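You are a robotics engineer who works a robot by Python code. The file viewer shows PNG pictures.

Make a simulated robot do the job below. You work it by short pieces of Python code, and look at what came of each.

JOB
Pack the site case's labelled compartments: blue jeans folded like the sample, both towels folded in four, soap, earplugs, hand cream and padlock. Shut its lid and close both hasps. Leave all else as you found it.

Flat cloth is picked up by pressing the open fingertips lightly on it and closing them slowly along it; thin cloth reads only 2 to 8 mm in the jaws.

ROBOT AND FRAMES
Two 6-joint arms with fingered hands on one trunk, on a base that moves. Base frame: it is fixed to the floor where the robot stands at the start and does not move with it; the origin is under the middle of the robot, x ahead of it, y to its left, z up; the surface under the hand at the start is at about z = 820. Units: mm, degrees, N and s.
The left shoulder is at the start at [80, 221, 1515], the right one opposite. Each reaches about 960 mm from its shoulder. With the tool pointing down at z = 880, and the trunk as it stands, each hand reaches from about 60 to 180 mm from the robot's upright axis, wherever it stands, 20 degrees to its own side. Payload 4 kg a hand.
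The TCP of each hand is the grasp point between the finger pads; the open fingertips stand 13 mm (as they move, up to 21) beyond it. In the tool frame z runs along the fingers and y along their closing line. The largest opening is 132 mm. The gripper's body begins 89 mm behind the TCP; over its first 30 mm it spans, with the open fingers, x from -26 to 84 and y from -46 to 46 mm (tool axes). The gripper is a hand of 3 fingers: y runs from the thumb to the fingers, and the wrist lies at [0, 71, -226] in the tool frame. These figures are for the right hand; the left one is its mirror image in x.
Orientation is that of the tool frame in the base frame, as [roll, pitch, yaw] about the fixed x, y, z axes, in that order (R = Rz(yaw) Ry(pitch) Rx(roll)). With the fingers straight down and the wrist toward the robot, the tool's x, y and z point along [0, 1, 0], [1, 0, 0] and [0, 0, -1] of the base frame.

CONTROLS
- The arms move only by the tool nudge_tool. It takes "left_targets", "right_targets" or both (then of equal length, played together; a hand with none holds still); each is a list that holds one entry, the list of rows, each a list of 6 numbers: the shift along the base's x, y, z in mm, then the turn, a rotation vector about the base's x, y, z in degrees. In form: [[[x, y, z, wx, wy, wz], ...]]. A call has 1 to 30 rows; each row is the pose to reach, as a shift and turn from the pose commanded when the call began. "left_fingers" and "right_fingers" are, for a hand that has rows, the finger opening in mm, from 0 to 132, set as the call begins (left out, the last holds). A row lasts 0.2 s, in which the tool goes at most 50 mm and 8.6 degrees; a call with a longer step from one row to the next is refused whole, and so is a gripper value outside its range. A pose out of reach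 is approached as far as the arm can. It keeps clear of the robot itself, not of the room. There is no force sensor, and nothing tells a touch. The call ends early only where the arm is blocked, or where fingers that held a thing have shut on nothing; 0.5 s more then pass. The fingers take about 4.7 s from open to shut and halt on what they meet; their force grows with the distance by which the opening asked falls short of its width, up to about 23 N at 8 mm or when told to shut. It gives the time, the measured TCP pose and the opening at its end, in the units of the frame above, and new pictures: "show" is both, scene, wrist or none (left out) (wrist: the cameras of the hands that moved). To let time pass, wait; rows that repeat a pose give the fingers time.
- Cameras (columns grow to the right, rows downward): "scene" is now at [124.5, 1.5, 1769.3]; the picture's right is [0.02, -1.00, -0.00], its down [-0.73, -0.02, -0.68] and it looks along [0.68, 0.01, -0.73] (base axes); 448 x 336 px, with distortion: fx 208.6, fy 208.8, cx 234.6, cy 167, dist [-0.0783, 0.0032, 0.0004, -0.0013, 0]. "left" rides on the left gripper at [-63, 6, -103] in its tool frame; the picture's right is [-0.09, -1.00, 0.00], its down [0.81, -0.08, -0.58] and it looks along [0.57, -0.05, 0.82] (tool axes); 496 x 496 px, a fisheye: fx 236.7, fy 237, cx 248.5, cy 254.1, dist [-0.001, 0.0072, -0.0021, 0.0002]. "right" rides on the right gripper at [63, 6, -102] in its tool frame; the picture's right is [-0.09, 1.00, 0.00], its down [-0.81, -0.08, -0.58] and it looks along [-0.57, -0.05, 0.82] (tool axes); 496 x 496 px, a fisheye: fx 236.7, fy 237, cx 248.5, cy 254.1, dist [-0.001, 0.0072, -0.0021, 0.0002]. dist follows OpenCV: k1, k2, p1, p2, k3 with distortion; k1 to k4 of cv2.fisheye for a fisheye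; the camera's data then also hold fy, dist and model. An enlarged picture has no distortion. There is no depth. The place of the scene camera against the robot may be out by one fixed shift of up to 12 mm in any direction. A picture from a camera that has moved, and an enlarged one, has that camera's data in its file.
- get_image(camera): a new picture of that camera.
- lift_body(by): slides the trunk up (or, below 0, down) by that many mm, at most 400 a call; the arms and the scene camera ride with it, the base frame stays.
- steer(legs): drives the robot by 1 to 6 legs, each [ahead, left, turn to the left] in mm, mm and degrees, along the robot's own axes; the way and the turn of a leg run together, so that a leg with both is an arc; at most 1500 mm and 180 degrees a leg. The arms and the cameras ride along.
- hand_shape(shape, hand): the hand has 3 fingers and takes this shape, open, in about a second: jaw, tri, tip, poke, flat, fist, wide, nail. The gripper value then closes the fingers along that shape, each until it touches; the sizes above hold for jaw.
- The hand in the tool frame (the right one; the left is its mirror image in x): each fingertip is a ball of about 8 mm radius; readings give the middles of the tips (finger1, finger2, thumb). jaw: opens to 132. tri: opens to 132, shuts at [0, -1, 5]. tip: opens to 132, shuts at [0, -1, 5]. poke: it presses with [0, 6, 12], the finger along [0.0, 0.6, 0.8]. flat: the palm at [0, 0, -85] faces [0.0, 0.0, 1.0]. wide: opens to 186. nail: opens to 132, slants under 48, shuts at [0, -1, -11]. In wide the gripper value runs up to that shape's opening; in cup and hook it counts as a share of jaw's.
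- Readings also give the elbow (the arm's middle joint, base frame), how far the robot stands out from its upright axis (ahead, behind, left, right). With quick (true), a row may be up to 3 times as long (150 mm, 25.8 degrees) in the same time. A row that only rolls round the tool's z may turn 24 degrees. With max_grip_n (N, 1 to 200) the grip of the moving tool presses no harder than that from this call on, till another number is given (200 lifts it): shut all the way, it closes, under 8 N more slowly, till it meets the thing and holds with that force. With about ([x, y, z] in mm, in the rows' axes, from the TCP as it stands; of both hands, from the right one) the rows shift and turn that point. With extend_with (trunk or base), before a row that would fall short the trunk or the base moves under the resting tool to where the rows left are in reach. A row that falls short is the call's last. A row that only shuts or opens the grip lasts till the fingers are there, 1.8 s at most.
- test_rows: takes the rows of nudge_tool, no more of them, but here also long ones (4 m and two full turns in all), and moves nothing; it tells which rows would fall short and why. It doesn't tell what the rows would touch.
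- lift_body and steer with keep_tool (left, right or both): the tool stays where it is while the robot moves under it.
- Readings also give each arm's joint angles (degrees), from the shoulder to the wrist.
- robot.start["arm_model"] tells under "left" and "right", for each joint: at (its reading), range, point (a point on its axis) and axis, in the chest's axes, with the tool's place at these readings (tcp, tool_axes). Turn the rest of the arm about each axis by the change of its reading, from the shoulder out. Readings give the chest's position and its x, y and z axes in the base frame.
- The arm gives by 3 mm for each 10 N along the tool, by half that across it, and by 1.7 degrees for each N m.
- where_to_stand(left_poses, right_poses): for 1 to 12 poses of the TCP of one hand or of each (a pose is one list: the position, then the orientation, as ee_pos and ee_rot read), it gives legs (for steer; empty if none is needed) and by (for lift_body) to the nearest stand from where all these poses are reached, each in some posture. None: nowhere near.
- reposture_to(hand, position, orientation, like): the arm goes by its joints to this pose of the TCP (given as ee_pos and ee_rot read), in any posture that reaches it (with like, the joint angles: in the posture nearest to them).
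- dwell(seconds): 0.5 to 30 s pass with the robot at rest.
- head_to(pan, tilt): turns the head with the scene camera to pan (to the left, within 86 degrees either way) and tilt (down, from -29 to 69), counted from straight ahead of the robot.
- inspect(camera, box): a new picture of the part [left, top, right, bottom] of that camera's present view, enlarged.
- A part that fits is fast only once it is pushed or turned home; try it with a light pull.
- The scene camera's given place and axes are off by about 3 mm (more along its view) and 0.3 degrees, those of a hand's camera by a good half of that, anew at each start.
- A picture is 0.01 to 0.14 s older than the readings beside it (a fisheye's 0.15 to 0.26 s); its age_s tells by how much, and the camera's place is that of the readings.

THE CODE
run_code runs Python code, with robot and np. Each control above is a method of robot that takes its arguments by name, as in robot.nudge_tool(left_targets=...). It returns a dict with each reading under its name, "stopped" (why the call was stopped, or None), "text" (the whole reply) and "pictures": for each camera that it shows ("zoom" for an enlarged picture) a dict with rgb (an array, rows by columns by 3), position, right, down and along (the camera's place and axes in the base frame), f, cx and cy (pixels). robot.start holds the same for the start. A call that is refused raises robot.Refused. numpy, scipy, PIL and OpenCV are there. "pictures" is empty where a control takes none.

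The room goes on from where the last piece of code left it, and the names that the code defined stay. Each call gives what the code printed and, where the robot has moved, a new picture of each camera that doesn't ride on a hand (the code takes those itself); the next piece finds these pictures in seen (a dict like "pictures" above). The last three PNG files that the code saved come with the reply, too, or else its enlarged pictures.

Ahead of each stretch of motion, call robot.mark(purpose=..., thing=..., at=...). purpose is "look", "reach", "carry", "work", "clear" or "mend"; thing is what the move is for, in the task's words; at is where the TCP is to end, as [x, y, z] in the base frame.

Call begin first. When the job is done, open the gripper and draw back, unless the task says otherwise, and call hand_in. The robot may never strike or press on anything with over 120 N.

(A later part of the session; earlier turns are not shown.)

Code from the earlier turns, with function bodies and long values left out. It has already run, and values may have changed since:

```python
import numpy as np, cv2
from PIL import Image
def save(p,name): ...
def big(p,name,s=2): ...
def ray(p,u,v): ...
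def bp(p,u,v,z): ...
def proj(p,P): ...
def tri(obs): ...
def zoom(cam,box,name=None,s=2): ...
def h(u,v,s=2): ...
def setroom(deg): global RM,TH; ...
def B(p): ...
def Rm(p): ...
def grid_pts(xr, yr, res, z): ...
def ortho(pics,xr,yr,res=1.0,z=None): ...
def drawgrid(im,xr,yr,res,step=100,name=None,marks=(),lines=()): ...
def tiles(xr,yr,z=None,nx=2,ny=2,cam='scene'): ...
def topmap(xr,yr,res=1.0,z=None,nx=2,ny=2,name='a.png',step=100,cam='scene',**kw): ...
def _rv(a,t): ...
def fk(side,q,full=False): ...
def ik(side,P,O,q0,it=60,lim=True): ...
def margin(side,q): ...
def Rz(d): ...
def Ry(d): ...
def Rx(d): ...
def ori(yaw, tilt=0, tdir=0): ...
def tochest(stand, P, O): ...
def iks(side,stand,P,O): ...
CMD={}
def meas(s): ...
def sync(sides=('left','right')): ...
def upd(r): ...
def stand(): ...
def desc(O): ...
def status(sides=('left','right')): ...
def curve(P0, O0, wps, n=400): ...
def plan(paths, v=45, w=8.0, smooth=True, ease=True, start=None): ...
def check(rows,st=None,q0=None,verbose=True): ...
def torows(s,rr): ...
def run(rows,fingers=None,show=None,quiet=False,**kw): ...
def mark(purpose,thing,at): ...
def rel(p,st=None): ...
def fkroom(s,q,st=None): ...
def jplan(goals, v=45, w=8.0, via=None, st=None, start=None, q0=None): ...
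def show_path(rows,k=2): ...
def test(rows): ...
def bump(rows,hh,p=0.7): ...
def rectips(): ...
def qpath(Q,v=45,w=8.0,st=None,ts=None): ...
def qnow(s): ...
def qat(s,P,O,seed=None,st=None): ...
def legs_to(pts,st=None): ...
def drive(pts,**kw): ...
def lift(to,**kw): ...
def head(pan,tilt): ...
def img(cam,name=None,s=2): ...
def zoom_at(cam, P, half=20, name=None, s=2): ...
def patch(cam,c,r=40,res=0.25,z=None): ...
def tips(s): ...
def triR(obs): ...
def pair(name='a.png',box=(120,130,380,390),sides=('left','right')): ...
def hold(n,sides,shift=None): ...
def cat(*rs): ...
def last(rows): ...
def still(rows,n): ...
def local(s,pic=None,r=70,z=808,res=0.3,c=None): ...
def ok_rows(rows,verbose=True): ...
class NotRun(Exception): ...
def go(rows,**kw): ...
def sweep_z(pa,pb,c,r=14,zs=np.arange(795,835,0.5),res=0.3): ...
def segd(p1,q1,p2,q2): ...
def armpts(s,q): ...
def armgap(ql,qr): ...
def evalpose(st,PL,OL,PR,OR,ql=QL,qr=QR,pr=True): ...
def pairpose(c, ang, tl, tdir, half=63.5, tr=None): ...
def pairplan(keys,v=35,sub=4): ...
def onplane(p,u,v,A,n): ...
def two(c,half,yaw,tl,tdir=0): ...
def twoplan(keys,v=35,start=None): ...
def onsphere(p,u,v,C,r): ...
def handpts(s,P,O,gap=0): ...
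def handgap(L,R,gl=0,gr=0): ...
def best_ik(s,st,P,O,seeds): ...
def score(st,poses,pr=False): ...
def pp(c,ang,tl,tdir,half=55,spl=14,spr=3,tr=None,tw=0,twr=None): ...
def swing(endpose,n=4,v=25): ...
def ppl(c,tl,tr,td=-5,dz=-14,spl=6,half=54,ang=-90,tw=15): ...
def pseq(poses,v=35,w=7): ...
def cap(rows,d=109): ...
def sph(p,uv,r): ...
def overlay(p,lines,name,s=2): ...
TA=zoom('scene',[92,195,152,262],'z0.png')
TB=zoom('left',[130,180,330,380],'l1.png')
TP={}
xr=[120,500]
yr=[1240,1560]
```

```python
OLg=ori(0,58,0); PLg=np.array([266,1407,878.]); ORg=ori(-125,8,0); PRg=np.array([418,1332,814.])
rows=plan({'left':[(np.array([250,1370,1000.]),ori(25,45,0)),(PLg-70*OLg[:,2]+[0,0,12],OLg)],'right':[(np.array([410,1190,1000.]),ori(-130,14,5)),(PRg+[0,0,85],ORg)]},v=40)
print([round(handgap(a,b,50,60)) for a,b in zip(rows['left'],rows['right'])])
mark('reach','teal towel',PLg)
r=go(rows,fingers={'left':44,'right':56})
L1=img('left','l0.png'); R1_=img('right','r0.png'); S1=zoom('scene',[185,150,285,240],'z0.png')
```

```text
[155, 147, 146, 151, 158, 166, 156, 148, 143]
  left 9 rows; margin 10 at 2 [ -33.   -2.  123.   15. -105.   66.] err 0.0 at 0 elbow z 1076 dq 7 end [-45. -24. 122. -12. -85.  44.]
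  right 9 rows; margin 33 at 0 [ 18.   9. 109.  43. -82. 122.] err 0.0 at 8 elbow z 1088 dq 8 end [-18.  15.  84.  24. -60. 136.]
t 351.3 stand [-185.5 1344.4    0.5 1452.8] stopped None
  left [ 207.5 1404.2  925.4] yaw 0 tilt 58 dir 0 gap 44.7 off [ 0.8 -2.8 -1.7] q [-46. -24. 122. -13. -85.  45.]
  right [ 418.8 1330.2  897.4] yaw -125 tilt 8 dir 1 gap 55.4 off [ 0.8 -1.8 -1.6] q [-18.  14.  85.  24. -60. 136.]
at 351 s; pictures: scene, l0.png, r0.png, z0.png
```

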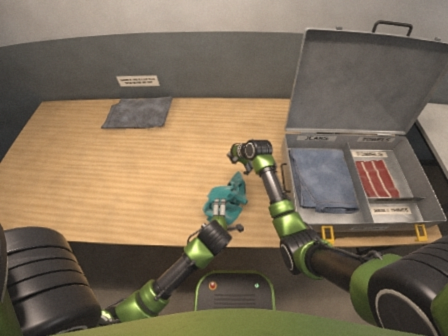

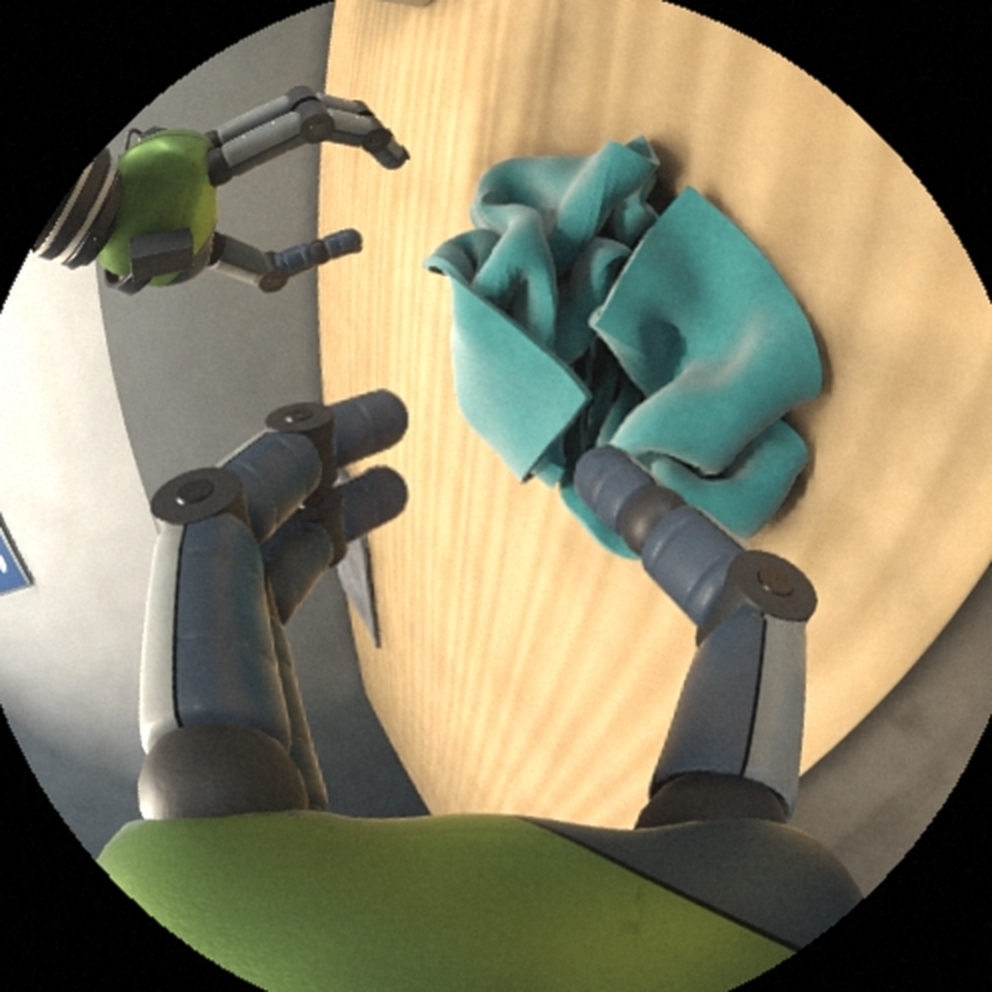

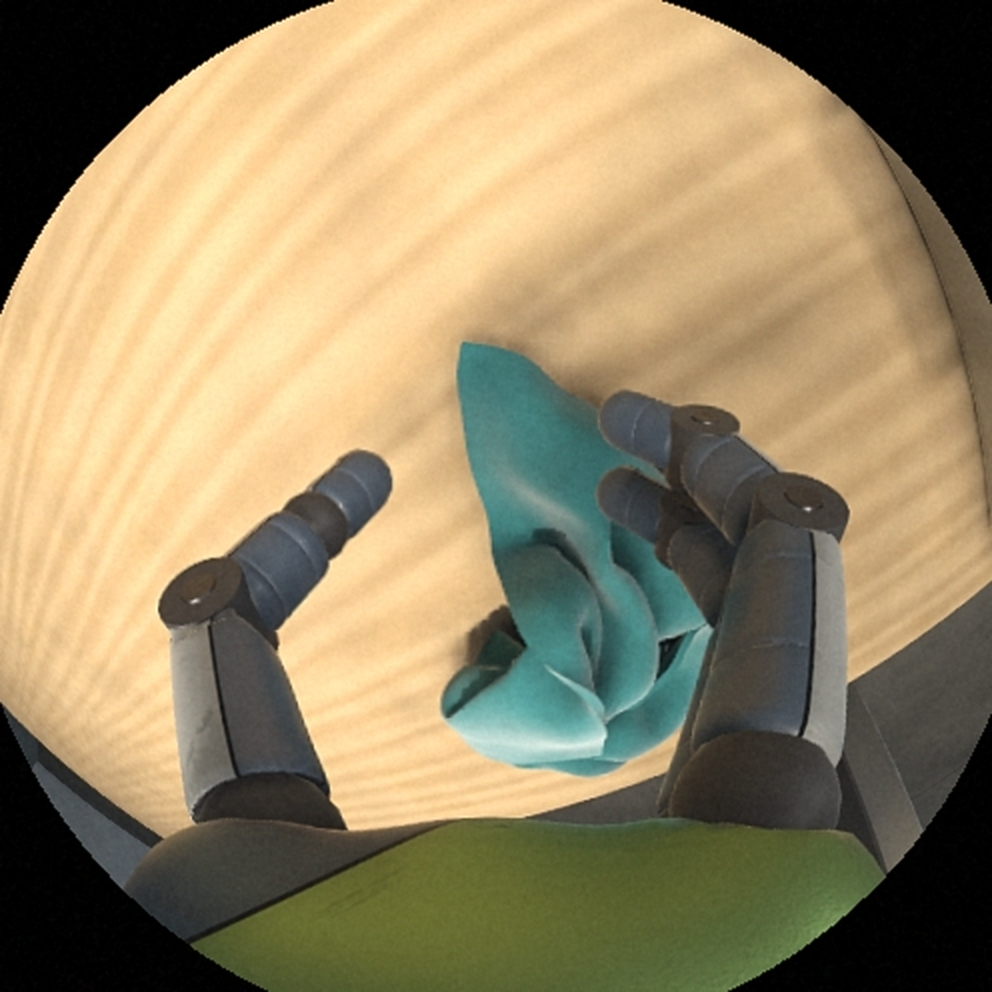

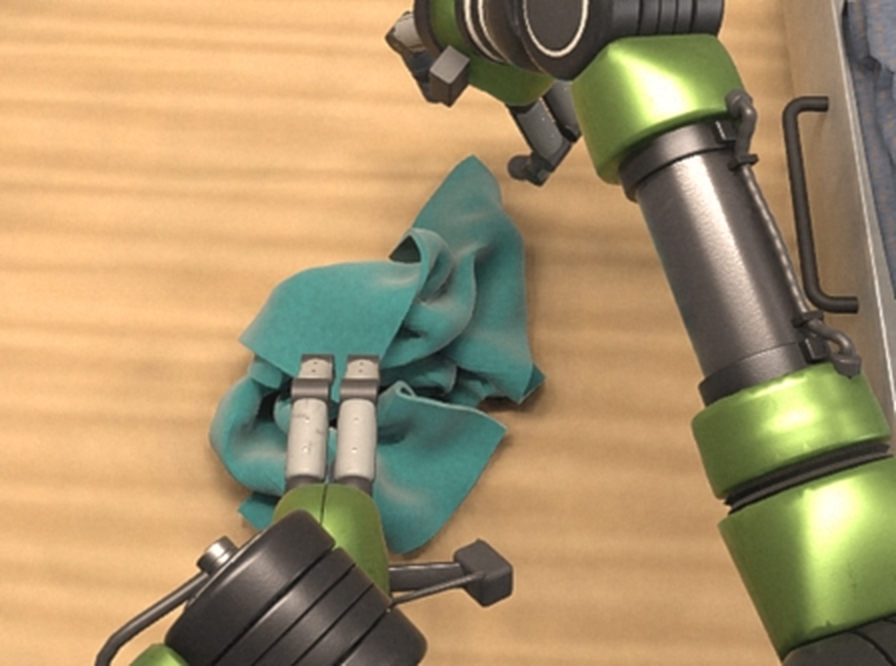

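```python
for nm,obs in [('T2',[(TB,*h(471,728)),(L1,*h(587,399))]),('flapL',[(TB,*h(280,688)),(L1,*h(522,481))]),('loop',[(TB,*h(527,650)),(L1,*h(591,321))]),('T3',[(TB,*h(729,545)),(L1,*h(688,186))]),
   ('ridge',[(TB,*h(385,428)),(L1,*h(426,264))]),('T1',[(TB,*h(421,66)),(R1_,*h(463,342))]),('T1s',[(S1,*h(473,155)),(R1_,*h(463,342))]),('hump',[(TB,*h(400,728)),(L1,*h(608,443))])]:
    P,e=triR(obs); TP[nm]=P; print(nm,P.round(),np.round(e,1))
Image.fromarray(local('right',R1_,r=70,z=810)).save('a.png'); print(tips('right').round(),tips('left').round())
```

```text
T2 [ 243. 1408.  867.] [6.4 6.4]
flapL [ 279. 1467.  864.] [6.8 6.8]
loop [ 257. 1382.  859.] [7. 7.]
T3 [ 251. 1320.  821.] [5.8 5.8]
ridge [ 340. 1372.  891.] [7.3 7.3]
T1 [ 448. 1343.  808.] [8.1 8.1]
T1s [ 450. 1333.  809.] [2. 2.]
hump [ 246. 1437.  850.] [12.2 12.2]
[[ 409. 1293.  891.]
 [ 390. 1308.  888.]
 [ 441. 1360.  897.]] [[ 228. 1392.  948.]
 [ 228. 1416.  948.]
 [ 195. 1405.  896.]]
at 351 s; pictures: a.png
```

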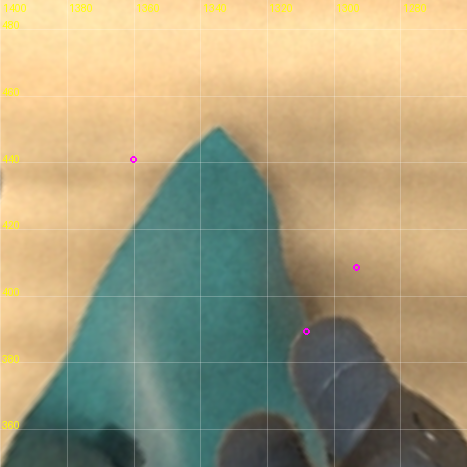

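```python
for nm,obs in [('flapL',[(S1,*h(239,343)),(L1,*h(522,481))]),('T3',[(S1,*h(506,427)),(L1,*h(688,186))]),('loop',[(S1,*h(391,393)),(L1,*h(591,321))]),('Tx',[(S1,*h(544,377)),(L1,*h(643,136))]),
   ('T2',[(R1_,*h(603,755)),(L1,*h(587,399))]),('T2a',[(TA,*h(360,495)),(L1,*h(587,399))]),('ridge',[(S1,*h(409,231)),(L1,*h(426,264))]),('ridge',[(R1_,*h(545,665)),(L1,*h(426,264))])]:
    P,e=triR(obs); TP[nm]=P; print(nm,P.round(),np.round(e,1))
print({k:(np.round(v,3) if k!='rgb' else v.shape) for k,v in TB.items() if k in('position','right','down','along','f','cx','cy','age_s')})
print(Rm(TB['position']).round(1))
```

```text
flapL [ 292. 1471.  850.] [0.1 0.1]
T3 [ 256. 1312.  811.] [0.9 0.9]
loop [ 262. 1379.  850.] [1.1 1.1]
Tx [ 291. 1287.  805.] [0.8 0.8]
T2 [ 245. 1405.  862.] [0.9 0.9]
T2a [ 250. 1407.  856.] [0.1 0.1]
ridge [ 352. 1369.  882.] [1.6 1.6]
ridge [ 347. 1368.  885.] [1.8 1.8]
{'position': array([ 985. ,  832.4, 1136.1]), 'right': array([-0.9, -0.5, -0.2]), 'down': array([-0.5,  0.8,  0.2]), 'along': array([ 0.1,  0.3, -1. ]), 'f': np.float64(490.4), 'cx': np.float64(300.3), 'cy': np.float64(175.4), 'age_s': np.float64(0.232)}
[ 346.8 1242.1 1136.1]
at 351 s; pictures: none, as the robot has not moved
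```

```python
OLg=ori(5,58,5); PLg=np.array([268,1414,868.]); ORg=ori(-153,0,0); PRg=np.array([428,1339,814.5])
rows=plan({'left':[(PLg-35*OLg[:,2]-[0,0,3],OLg),(PLg,OLg)],'right':[(PRg+[0,0,30],ORg),(PRg,ORg)]},v=[25,15])
mark('reach','teal towel',PLg)
r=go(rows,fingers={'left':41,'right':44})
pair('a.png',(140,130,360,350)); print(tips('left').round(),tips('right').round())
```

```text
left 6 rows; margin 28 at 0 [-44. -23. 119. -13. -84.  45.] err 0.0 at 5 elbow z 1082 dq 3 end [-37. -16. 106. -12. -77.  43.]
  right 6 rows; margin 0 at 3 [-21.  20.  68.   5. -49. 172.] err 1.1 at 3 elbow z 1104 dq 10 end [-21.  21.  62.   5. -44. 172.]
NOT RUN: every row is in reach
left 
Traceback (most recent call last):
  File "code143", line 4, in <module>
    r=go(rows,fingers={'left':41,'right':44})
  File "code31", line 11, in go
    if not ok_rows(rows): raise NotRun()
                          ^^^^^^^^^^^^^^
NotRun
at 351 s; pictures: scene
```

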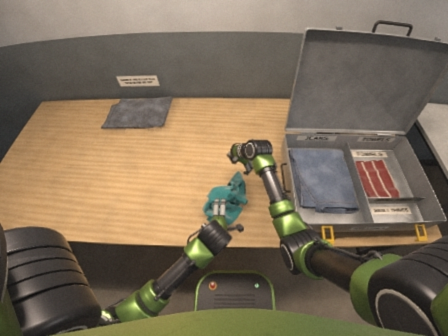

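```python
ORg=ori(-145,0,0); PRg=np.array([426,1338,814.5])
rows=plan({'left':[(PLg-35*OLg[:,2]-[0,0,3],OLg),(PLg,OLg)],'right':[(PRg+[0,0,30],ORg),(PRg,ORg)]},v=[25,15])
r=go(rows,fingers={'left':41,'right':44})
pair('a.png',(140,130,360,350)); print(tips('left').round(),tips('right').round())
```

```text
left 5 rows; margin 29 at 0 [-44. -22. 118. -13. -83.  45.] err 0.0 at 0 elbow z 1082 dq 4 end [-37. -16. 106. -12. -77.  43.]
  right 5 rows; margin 12 at 2 [-20.  20.  68.  13. -50. 160.] err 0.0 at 0 elbow z 1105 dq 9 end [-20.  21.  63.  14. -45. 159.]
t 353.6 stand [-185.5 1344.4    0.5 1452.8] stopped None
  left [ 268.9 1411.2  866.7] yaw 5 tilt 58 dir 5 gap 41.6 off [ 0.9 -2.8 -1.3] q [-37. -15. 106. -12. -77.  43.]
  right [ 427.3 1336.4  816.1] yaw -145 tilt 0 dir 170 gap 44.7 off [ 1.3 -1.6  1.6] q [-20.  20.  64.  13. -46. 160.]
[[ 288. 1400.  889.]
 [ 288. 1425.  887.]
 [ 257. 1410.  839.]] [[ 410. 1310.  811.]
 [ 396. 1329.  811.]
 [ 452. 1354.  813.]]
at 354 s; pictures: scene, a.png
```

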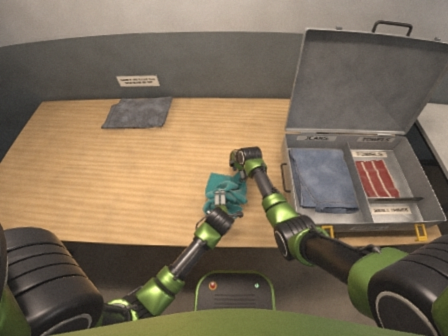

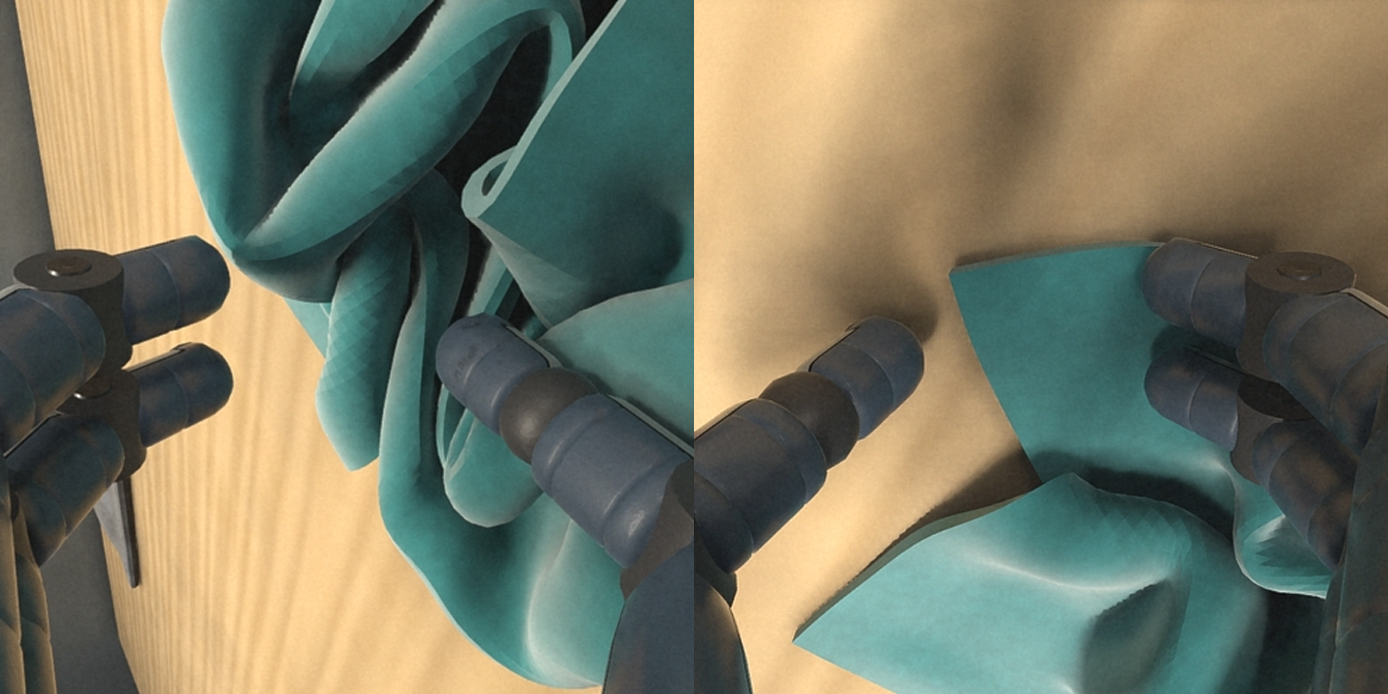

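```python
L1=img('left','l0.png'); R1_=img('right','r0.png'); S1=zoom('scene',[190,155,270,225],'z0.png')
```

```text
at 354 s; pictures: l0.png, r0.png, z0.png
```

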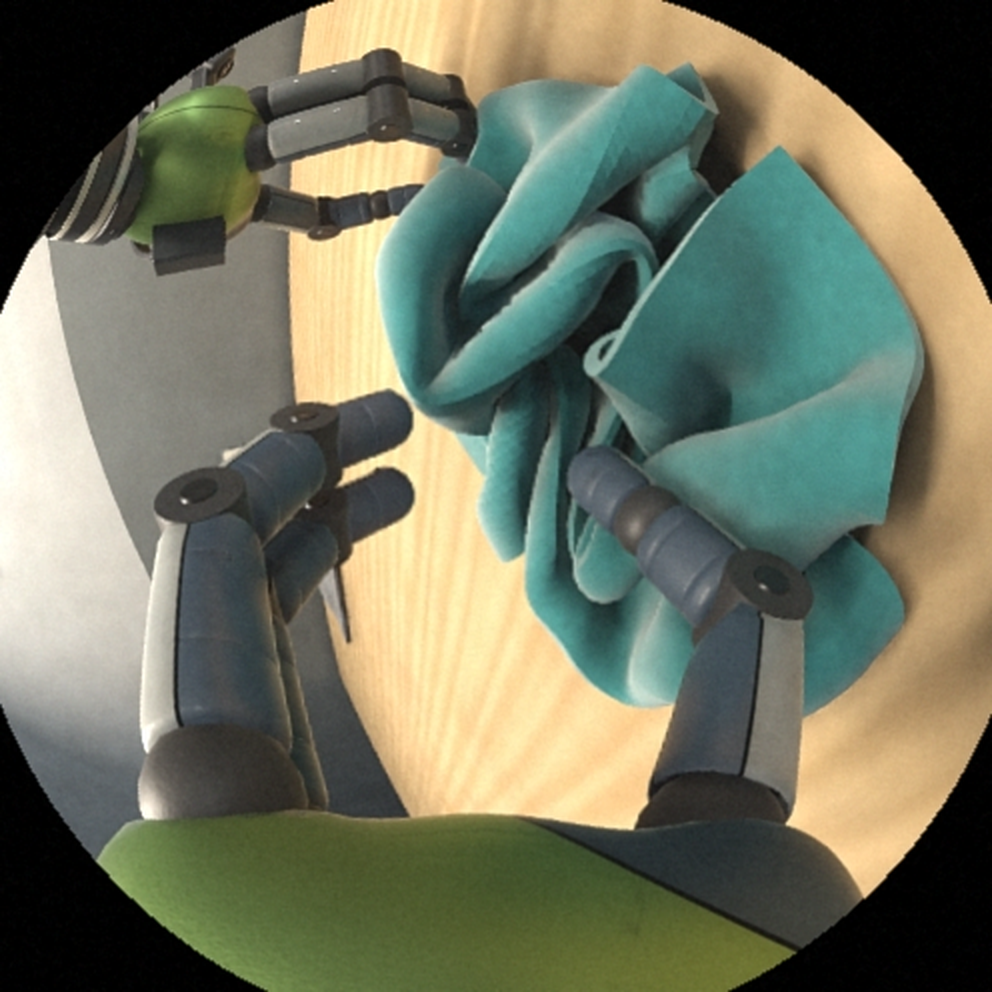

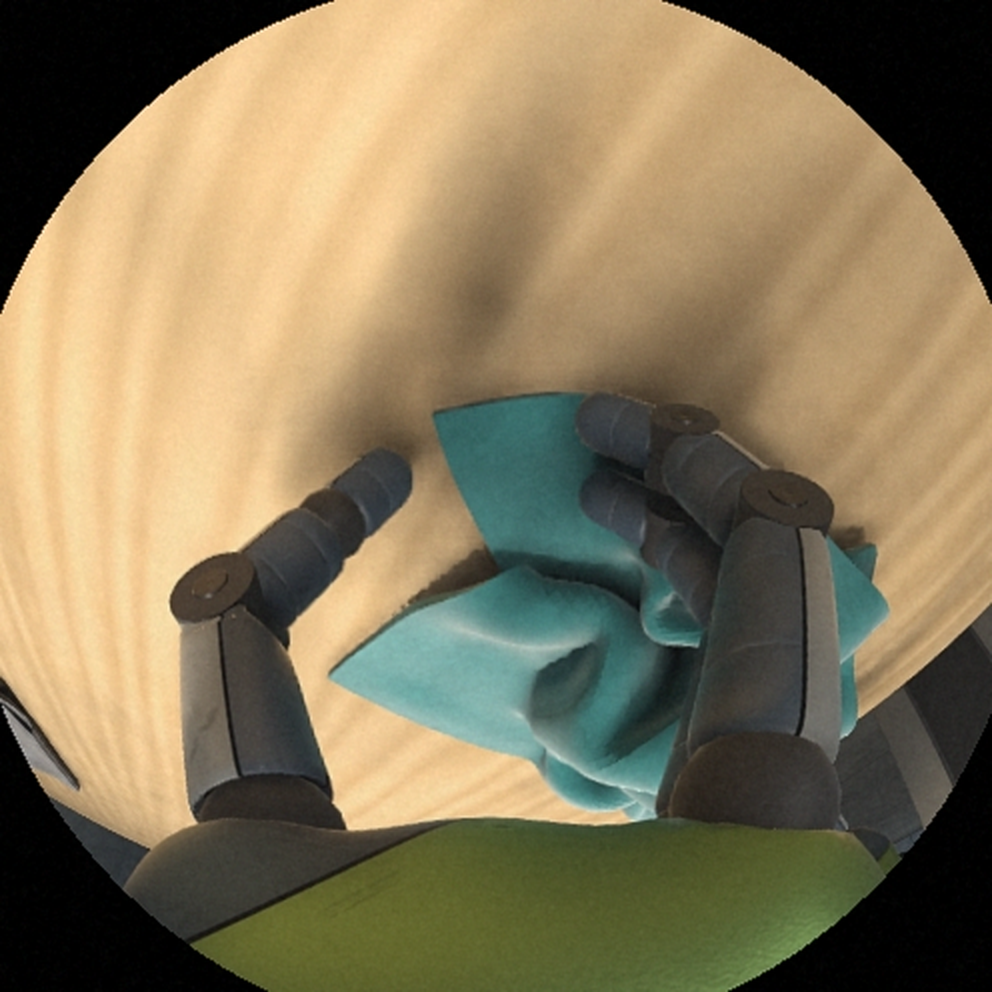

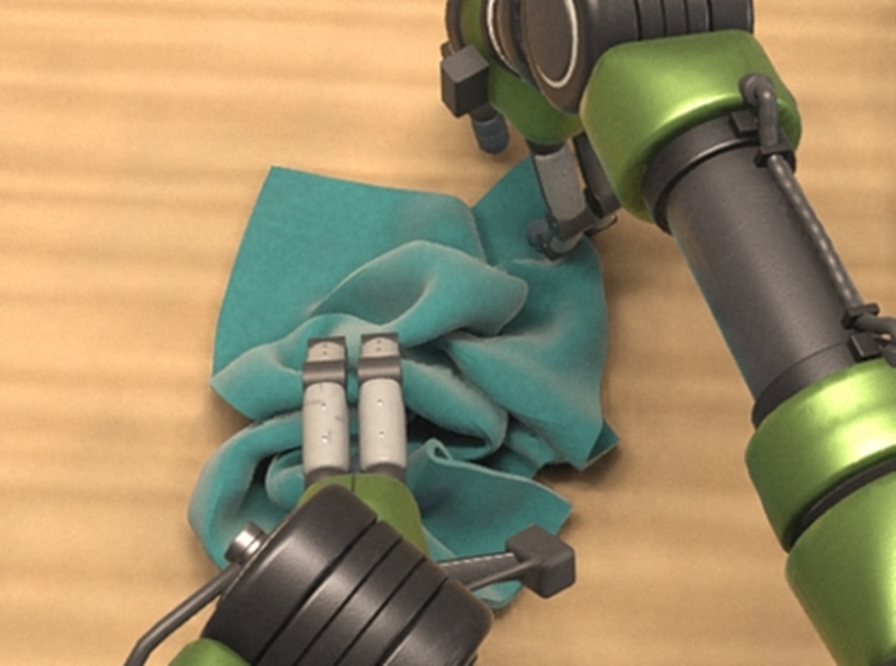

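```python
T2,e=triR([(S1,*h(273,167)),(R1_,*h(330,675))]); print(T2.round(),e)
xr=[330,500];yr=[1280,1520]; drawgrid(ortho([R1_],xr,yr,0.3,807),xr,yr,0.3,20,'b.png',marks=tips('right'))
OLg=ori(150,0,0); PLg=np.array([T2[0]-20,T2[1]-8,814.5])
rows=plan({'left':[(CMD['left'][0]+[-12,0,45],ori(15,52,5)),(np.array([330,1480,950.]),ori(85,25,0)),(PLg+[0,0,55],OLg)]},v=40)
gp=[round(handgap(a,CMD['right'],44,44)) for a in rows['left']]; print(gp)
mark('reach','teal towel',PLg)
if min(gp)>10:
    r=go(rows,fingers={'left':44})
    L1=img('left','l0.png'); Image.fromarray(local('left',r=70,z=807)).save('a.png')
```

```text
[ 440. 1465.  806.] [0.1, 0.1]
[105, 106, 107, 96, 86, 81, 81, 87, 97, 97, 87, 75, 64, 55, 45, 40, 39, 38, 39, 43]
  left 20 rows; margin 17 at 19 [-10.  14.  81.  16. -58. 155.] err 0.0 at 0 elbow z 1076 dq 9 end [-10.  14.  81.  16. -58. 155.]
t 358.2 stand [-185.5 1344.4    0.5 1452.8] stopped None
  left [ 421.4 1453.4  868.6] yaw 150 tilt 0 dir -154 gap 44.7 off [ 1.  -3.3 -0.9] q [-10.  14.  81.  16. -59. 156.]
at 358 s; pictures: scene, b.png, l0.png, a.png
```

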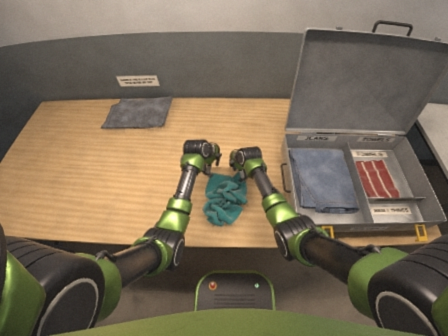

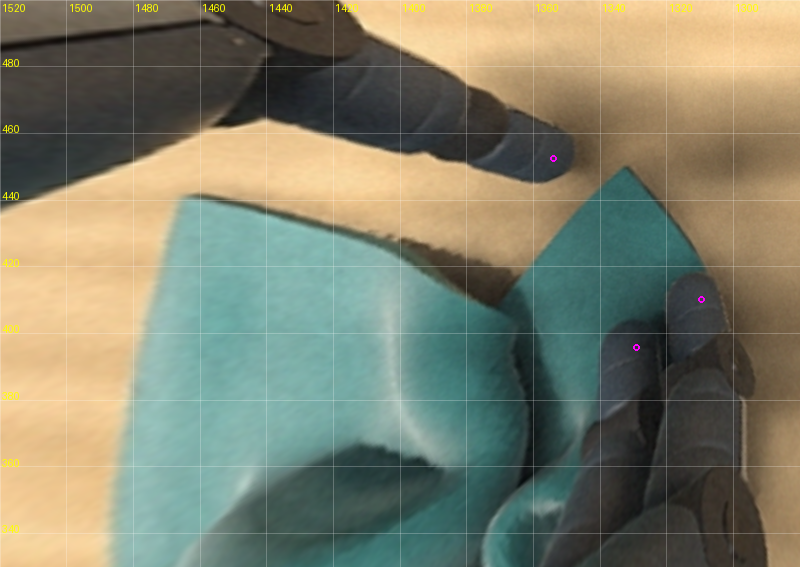

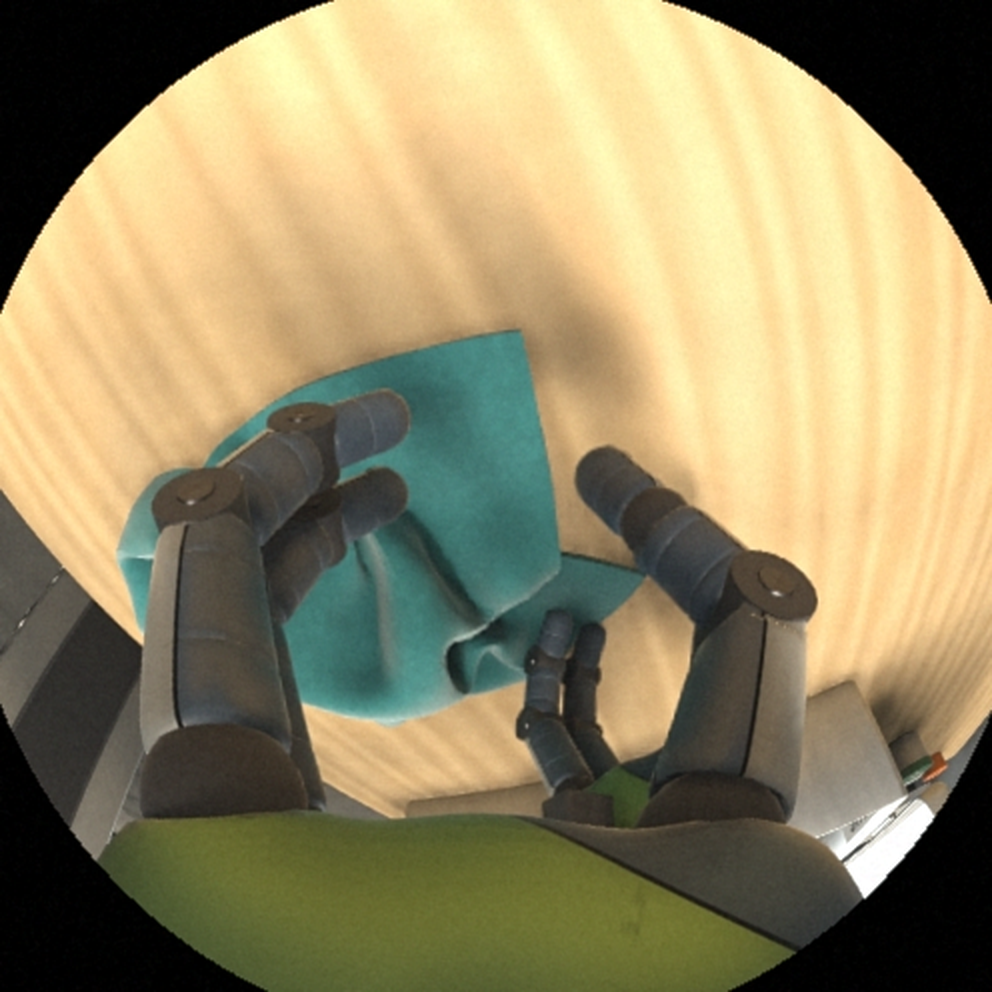

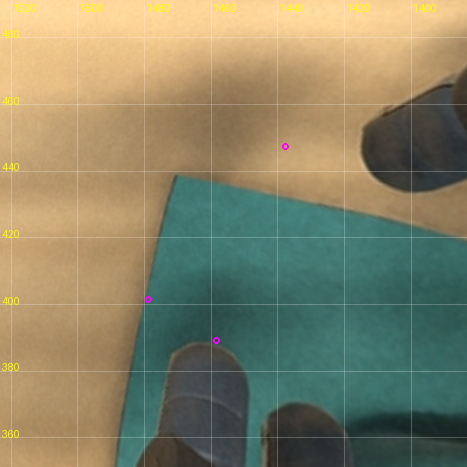

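```python
OLg=ori(158,4,158); PLg=np.array([414,1462,814.0]); ORg=ori(-145,4,-145); PRg=np.array([424,1337,813.5])
rows=plan({'left':[(PLg+[0,0,18],OLg),(PLg,OLg)],'right':[(CMD['right'][0],ORg),(PRg,ORg)]},v=[22,10])
r=go(rows); print(tips('left').round(1),tips('right').round(1))
mark('work','teal towel',PLg)
def pinch(sides,shift=10,n=6,extra=1):
    sh={s:(lambda y:y/np.linalg.norm(y)*(shift[s] if isinstance(shift,dict) else shift))(CMD[s][1][:,1]*[1,1,0]) for s in sides}
    return run(still(hold(n,sides,sh),extra),fingers={s:0 for s in sides})
r=pinch(['left','right'],10)
r=run(hold(3,['left','right'],{'left':[0,0,50],'right':[0,0,50]}))
pair('a.png',(140,130,360,350))
```

```text
left 4 rows; margin 7 at 1 [-11.  16.  74.   9. -54. 165.] err 0.0 at 0 elbow z 1101 dq 5 end [-11.  16.  70.   9. -51. 165.]
  right 4 rows; margin 11 at 1 [-20.  24.  59.  11. -48. 161.] err 0.0 at 3 elbow z 1121 dq 3 end [-20.  23.  59.  11. -48. 161.]
t 359.5 stand [-185.5 1344.4    0.5 1453. ] stopped None
  left [ 415.7 1458.6  815.9] yaw 158 tilt 4 dir 159 gap 44.7 off [ 1.7 -3.4  1.9] q [-11.  16.  71.   9. -52. 165.]
  right [ 426.8 1335.7  815.7] yaw -145 tilt 3 dir -143 gap 44.7 off [ 2.8 -1.3  2.2] q [-20.  22.  61.  11. -48. 161.]
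[[ 392.3 1481.4  811.9]
 [ 382.9 1459.3  812.5]
 [ 443.4 1446.8  809.6]] [[ 409.  1308.9  812.2]
 [ 394.8 1327.8  811.4]
 [ 452.8 1353.5  809.9]]
t 361.5 stand [-185.6 1344.3    0.5 1452.9] stopped None
  left [ 406.3 1462.1  816.1] yaw 158 tilt 4 dir 159 gap 7.0 off [ 1.6 -3.6  2.1] q [-10.  15.  73.   9. -53. 165.]
  right [ 417.9 1329.7  816.1] yaw -145 tilt 4 dir -148 gap 0.0 off [ 2.  -1.6  2.6] q [-20.  21.  64.  12. -50. 161.]
t 363.0 stand [-185.5 1344.4    0.5 1452.8] stopped None
  left [ 405.9 1462.8  863.2] yaw 158 tilt 4 dir 159 gap 0.0 off [ 1.2 -3.  -0.8] q [-10.  14.  82.   8. -61. 166.]
  right [ 416.6 1328.9  861.6] yaw -145 tilt 4 dir -148 gap 0.0 off [ 0.7 -2.3 -1.9] q [-20.  19.  74.  10. -58. 163.]
at 363 s; pictures: scene, a.png
```

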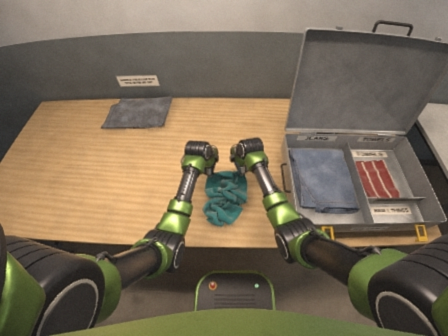

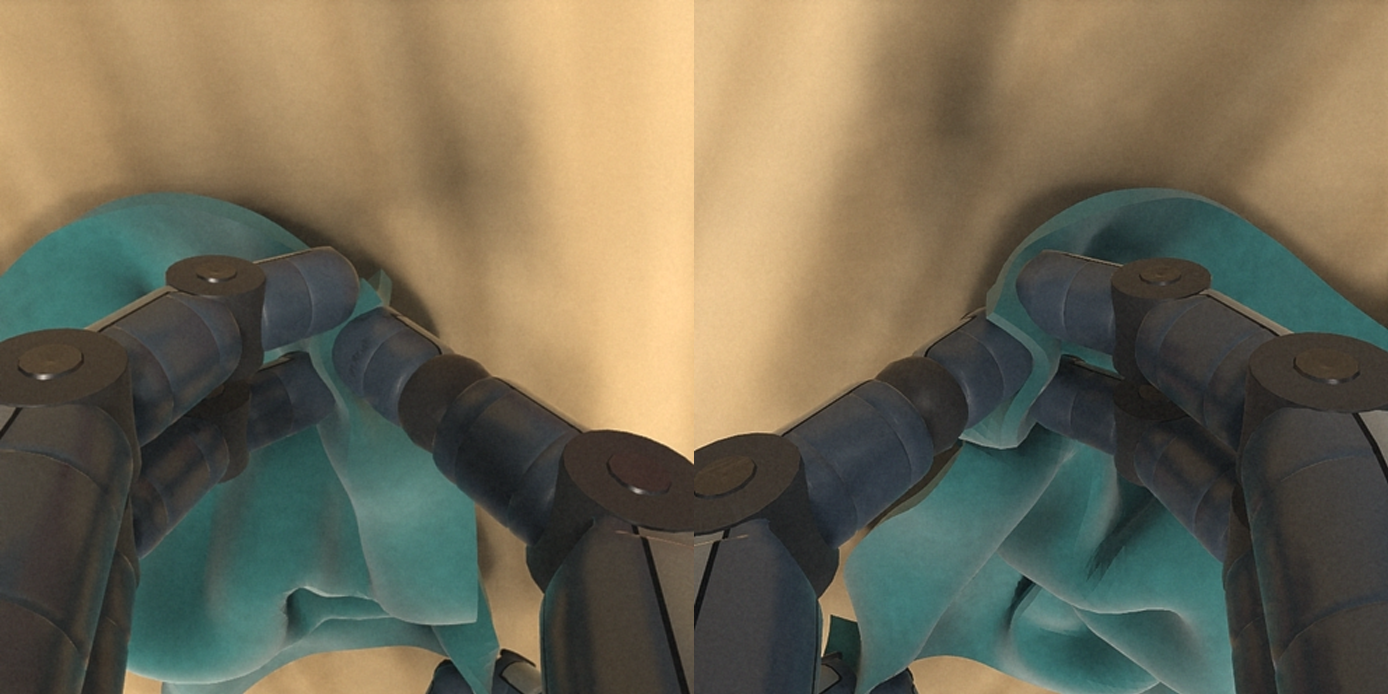

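```python
mark('carry','teal towel',[430,1530,1290])
st1=tuple(stand()[:3])+(1585,)
SL=[[0,10,0,100,10,-85,150]]; SR=[[0,10,0,100,-10,-85,-150],[-10,10,0,100,10,-85,150]]
print(score(st1,[two([430,1420,1290],110,150,25)],True))
lift(1585)
rows=twoplan([([420,1405,1130],85,150,12),([430,1420,1290],110,148,25)],v=42)
r=go(rows)
img('scene','s0.png'); img('left','l0.png'); img('right','r0.png')
```

```text
[ 430. 1530. 1290.] [ -1.  15. 124.  19. -79. 152.] [-21.  18. 119.  -0. -75. 166.] gap 220
(5.6310410671434, np.float64(219.9999062297924))
t 365.0 stand [-185.5 1344.4    0.5 1585.1] stopped None
  left [ 405.8 1462.9  994. ] yaw 158 tilt 4 dir 159 gap 0.0 off [0. 0. 0.] q [-10.  14.  82.   8. -61. 166.]
  right [ 416.9 1329.   993.3] yaw -145 tilt 4 dir -148 gap 0.0 off [0. 0. 0.] q [-20.  20.  74.  10. -58. 163.]
  left 8 rows; margin 9 at 0 [-10.  12.  89.  10. -63. 163.] err 0.0 at 1 elbow z 1223 dq 7 end [ -0.  16. 123.  20. -80. 150.]
  right 8 rows; margin 4 at 3 [-20.  13. 103.   3. -65. 168.] err 0.0 at 0 elbow z 1229 dq 8 end [-20.  18. 119.   2. -75. 164.]
t 368.3 stand [-185.5 1344.4    0.5 1585. ] stopped None
  left [ 429.2 1529.4 1290.9] yaw 146 tilt 25 dir -0 gap 0.0 off [-0.8 -0.6  0.9] q [ -0.  15. 125.  20. -80. 151.]
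  right [ 429.7 1309.6 1290.8] yaw -145 tilt 25 dir 0 gap 0.0 off [-0.3 -0.4  0.8] q [-21.  18. 120.   1. -76. 165.]
at 370 s; pictures: scene, s0.png, l0.png, r0.png
```

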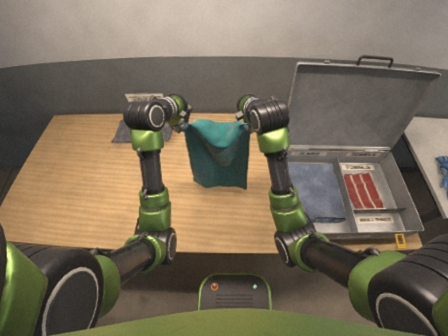

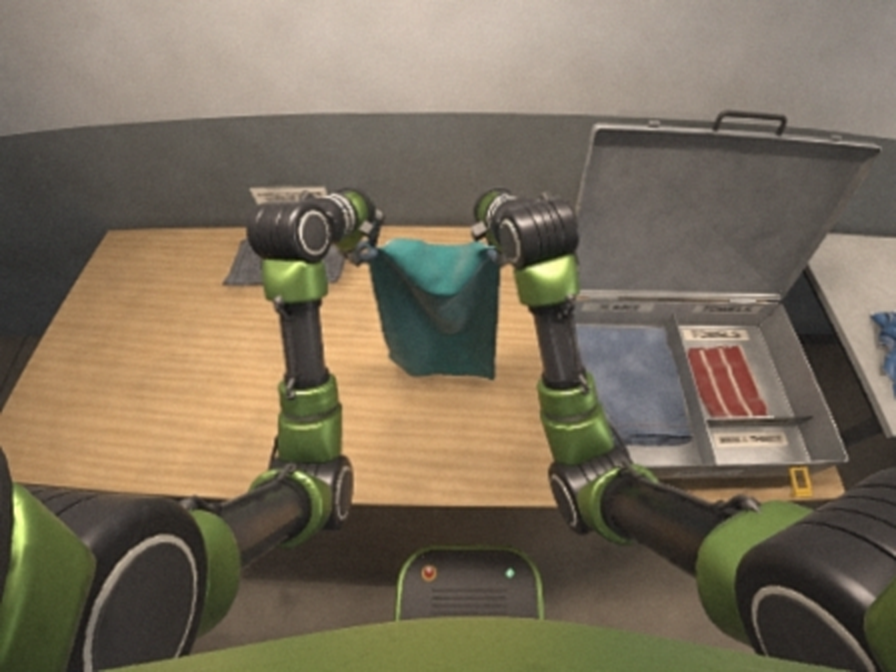

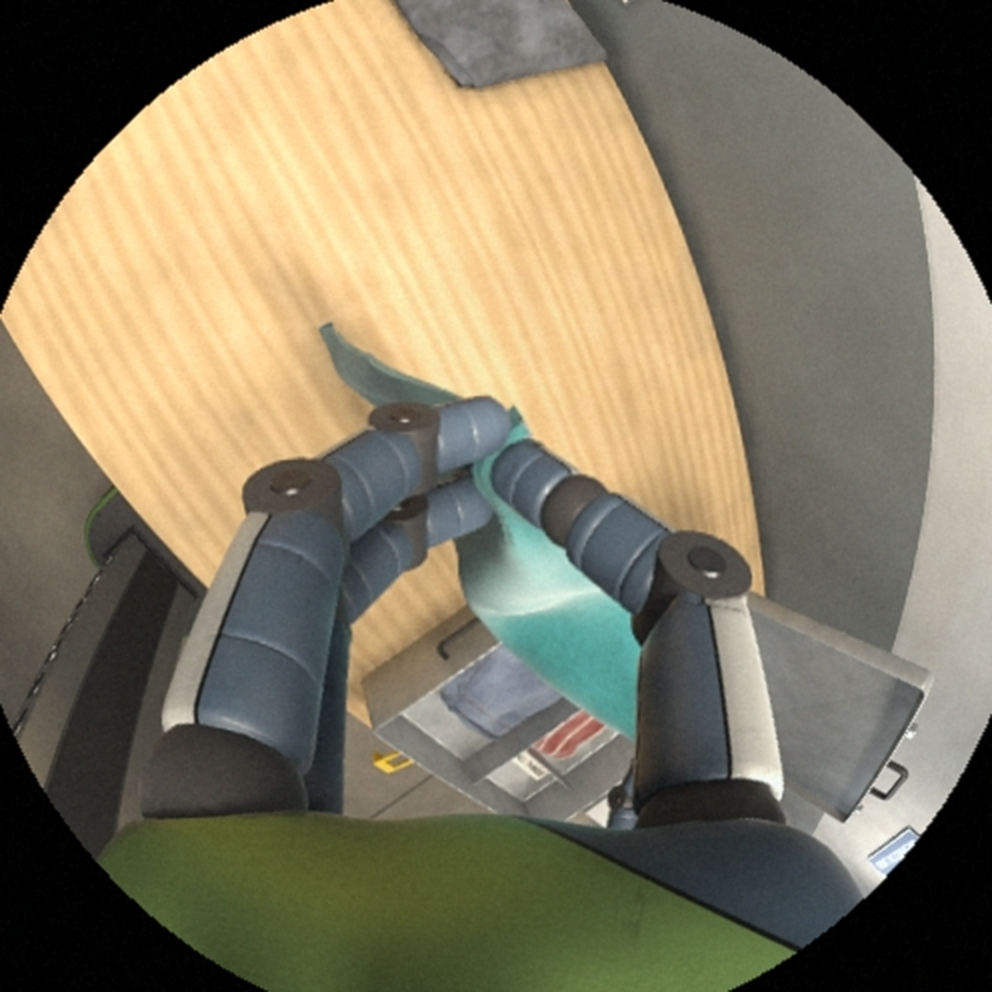

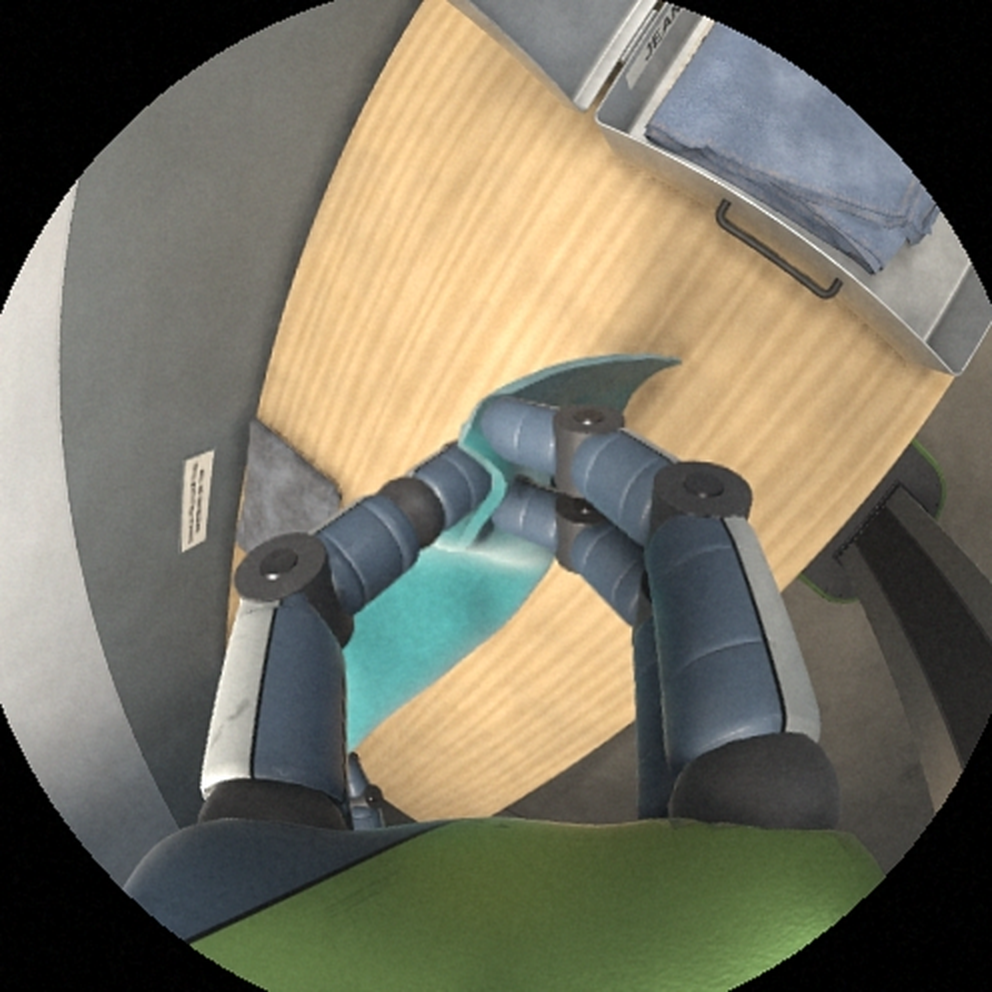

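```python
S1=zoom('scene',[170,110,270,200],'z0.png'); L1=zoom('left',[130,130,250,250],'l0.png'); R1_=zoom('right',[240,140,360,260],'r0.png')
```

```text
at 373 s; pictures: z0.png, l0.png, r0.png
```

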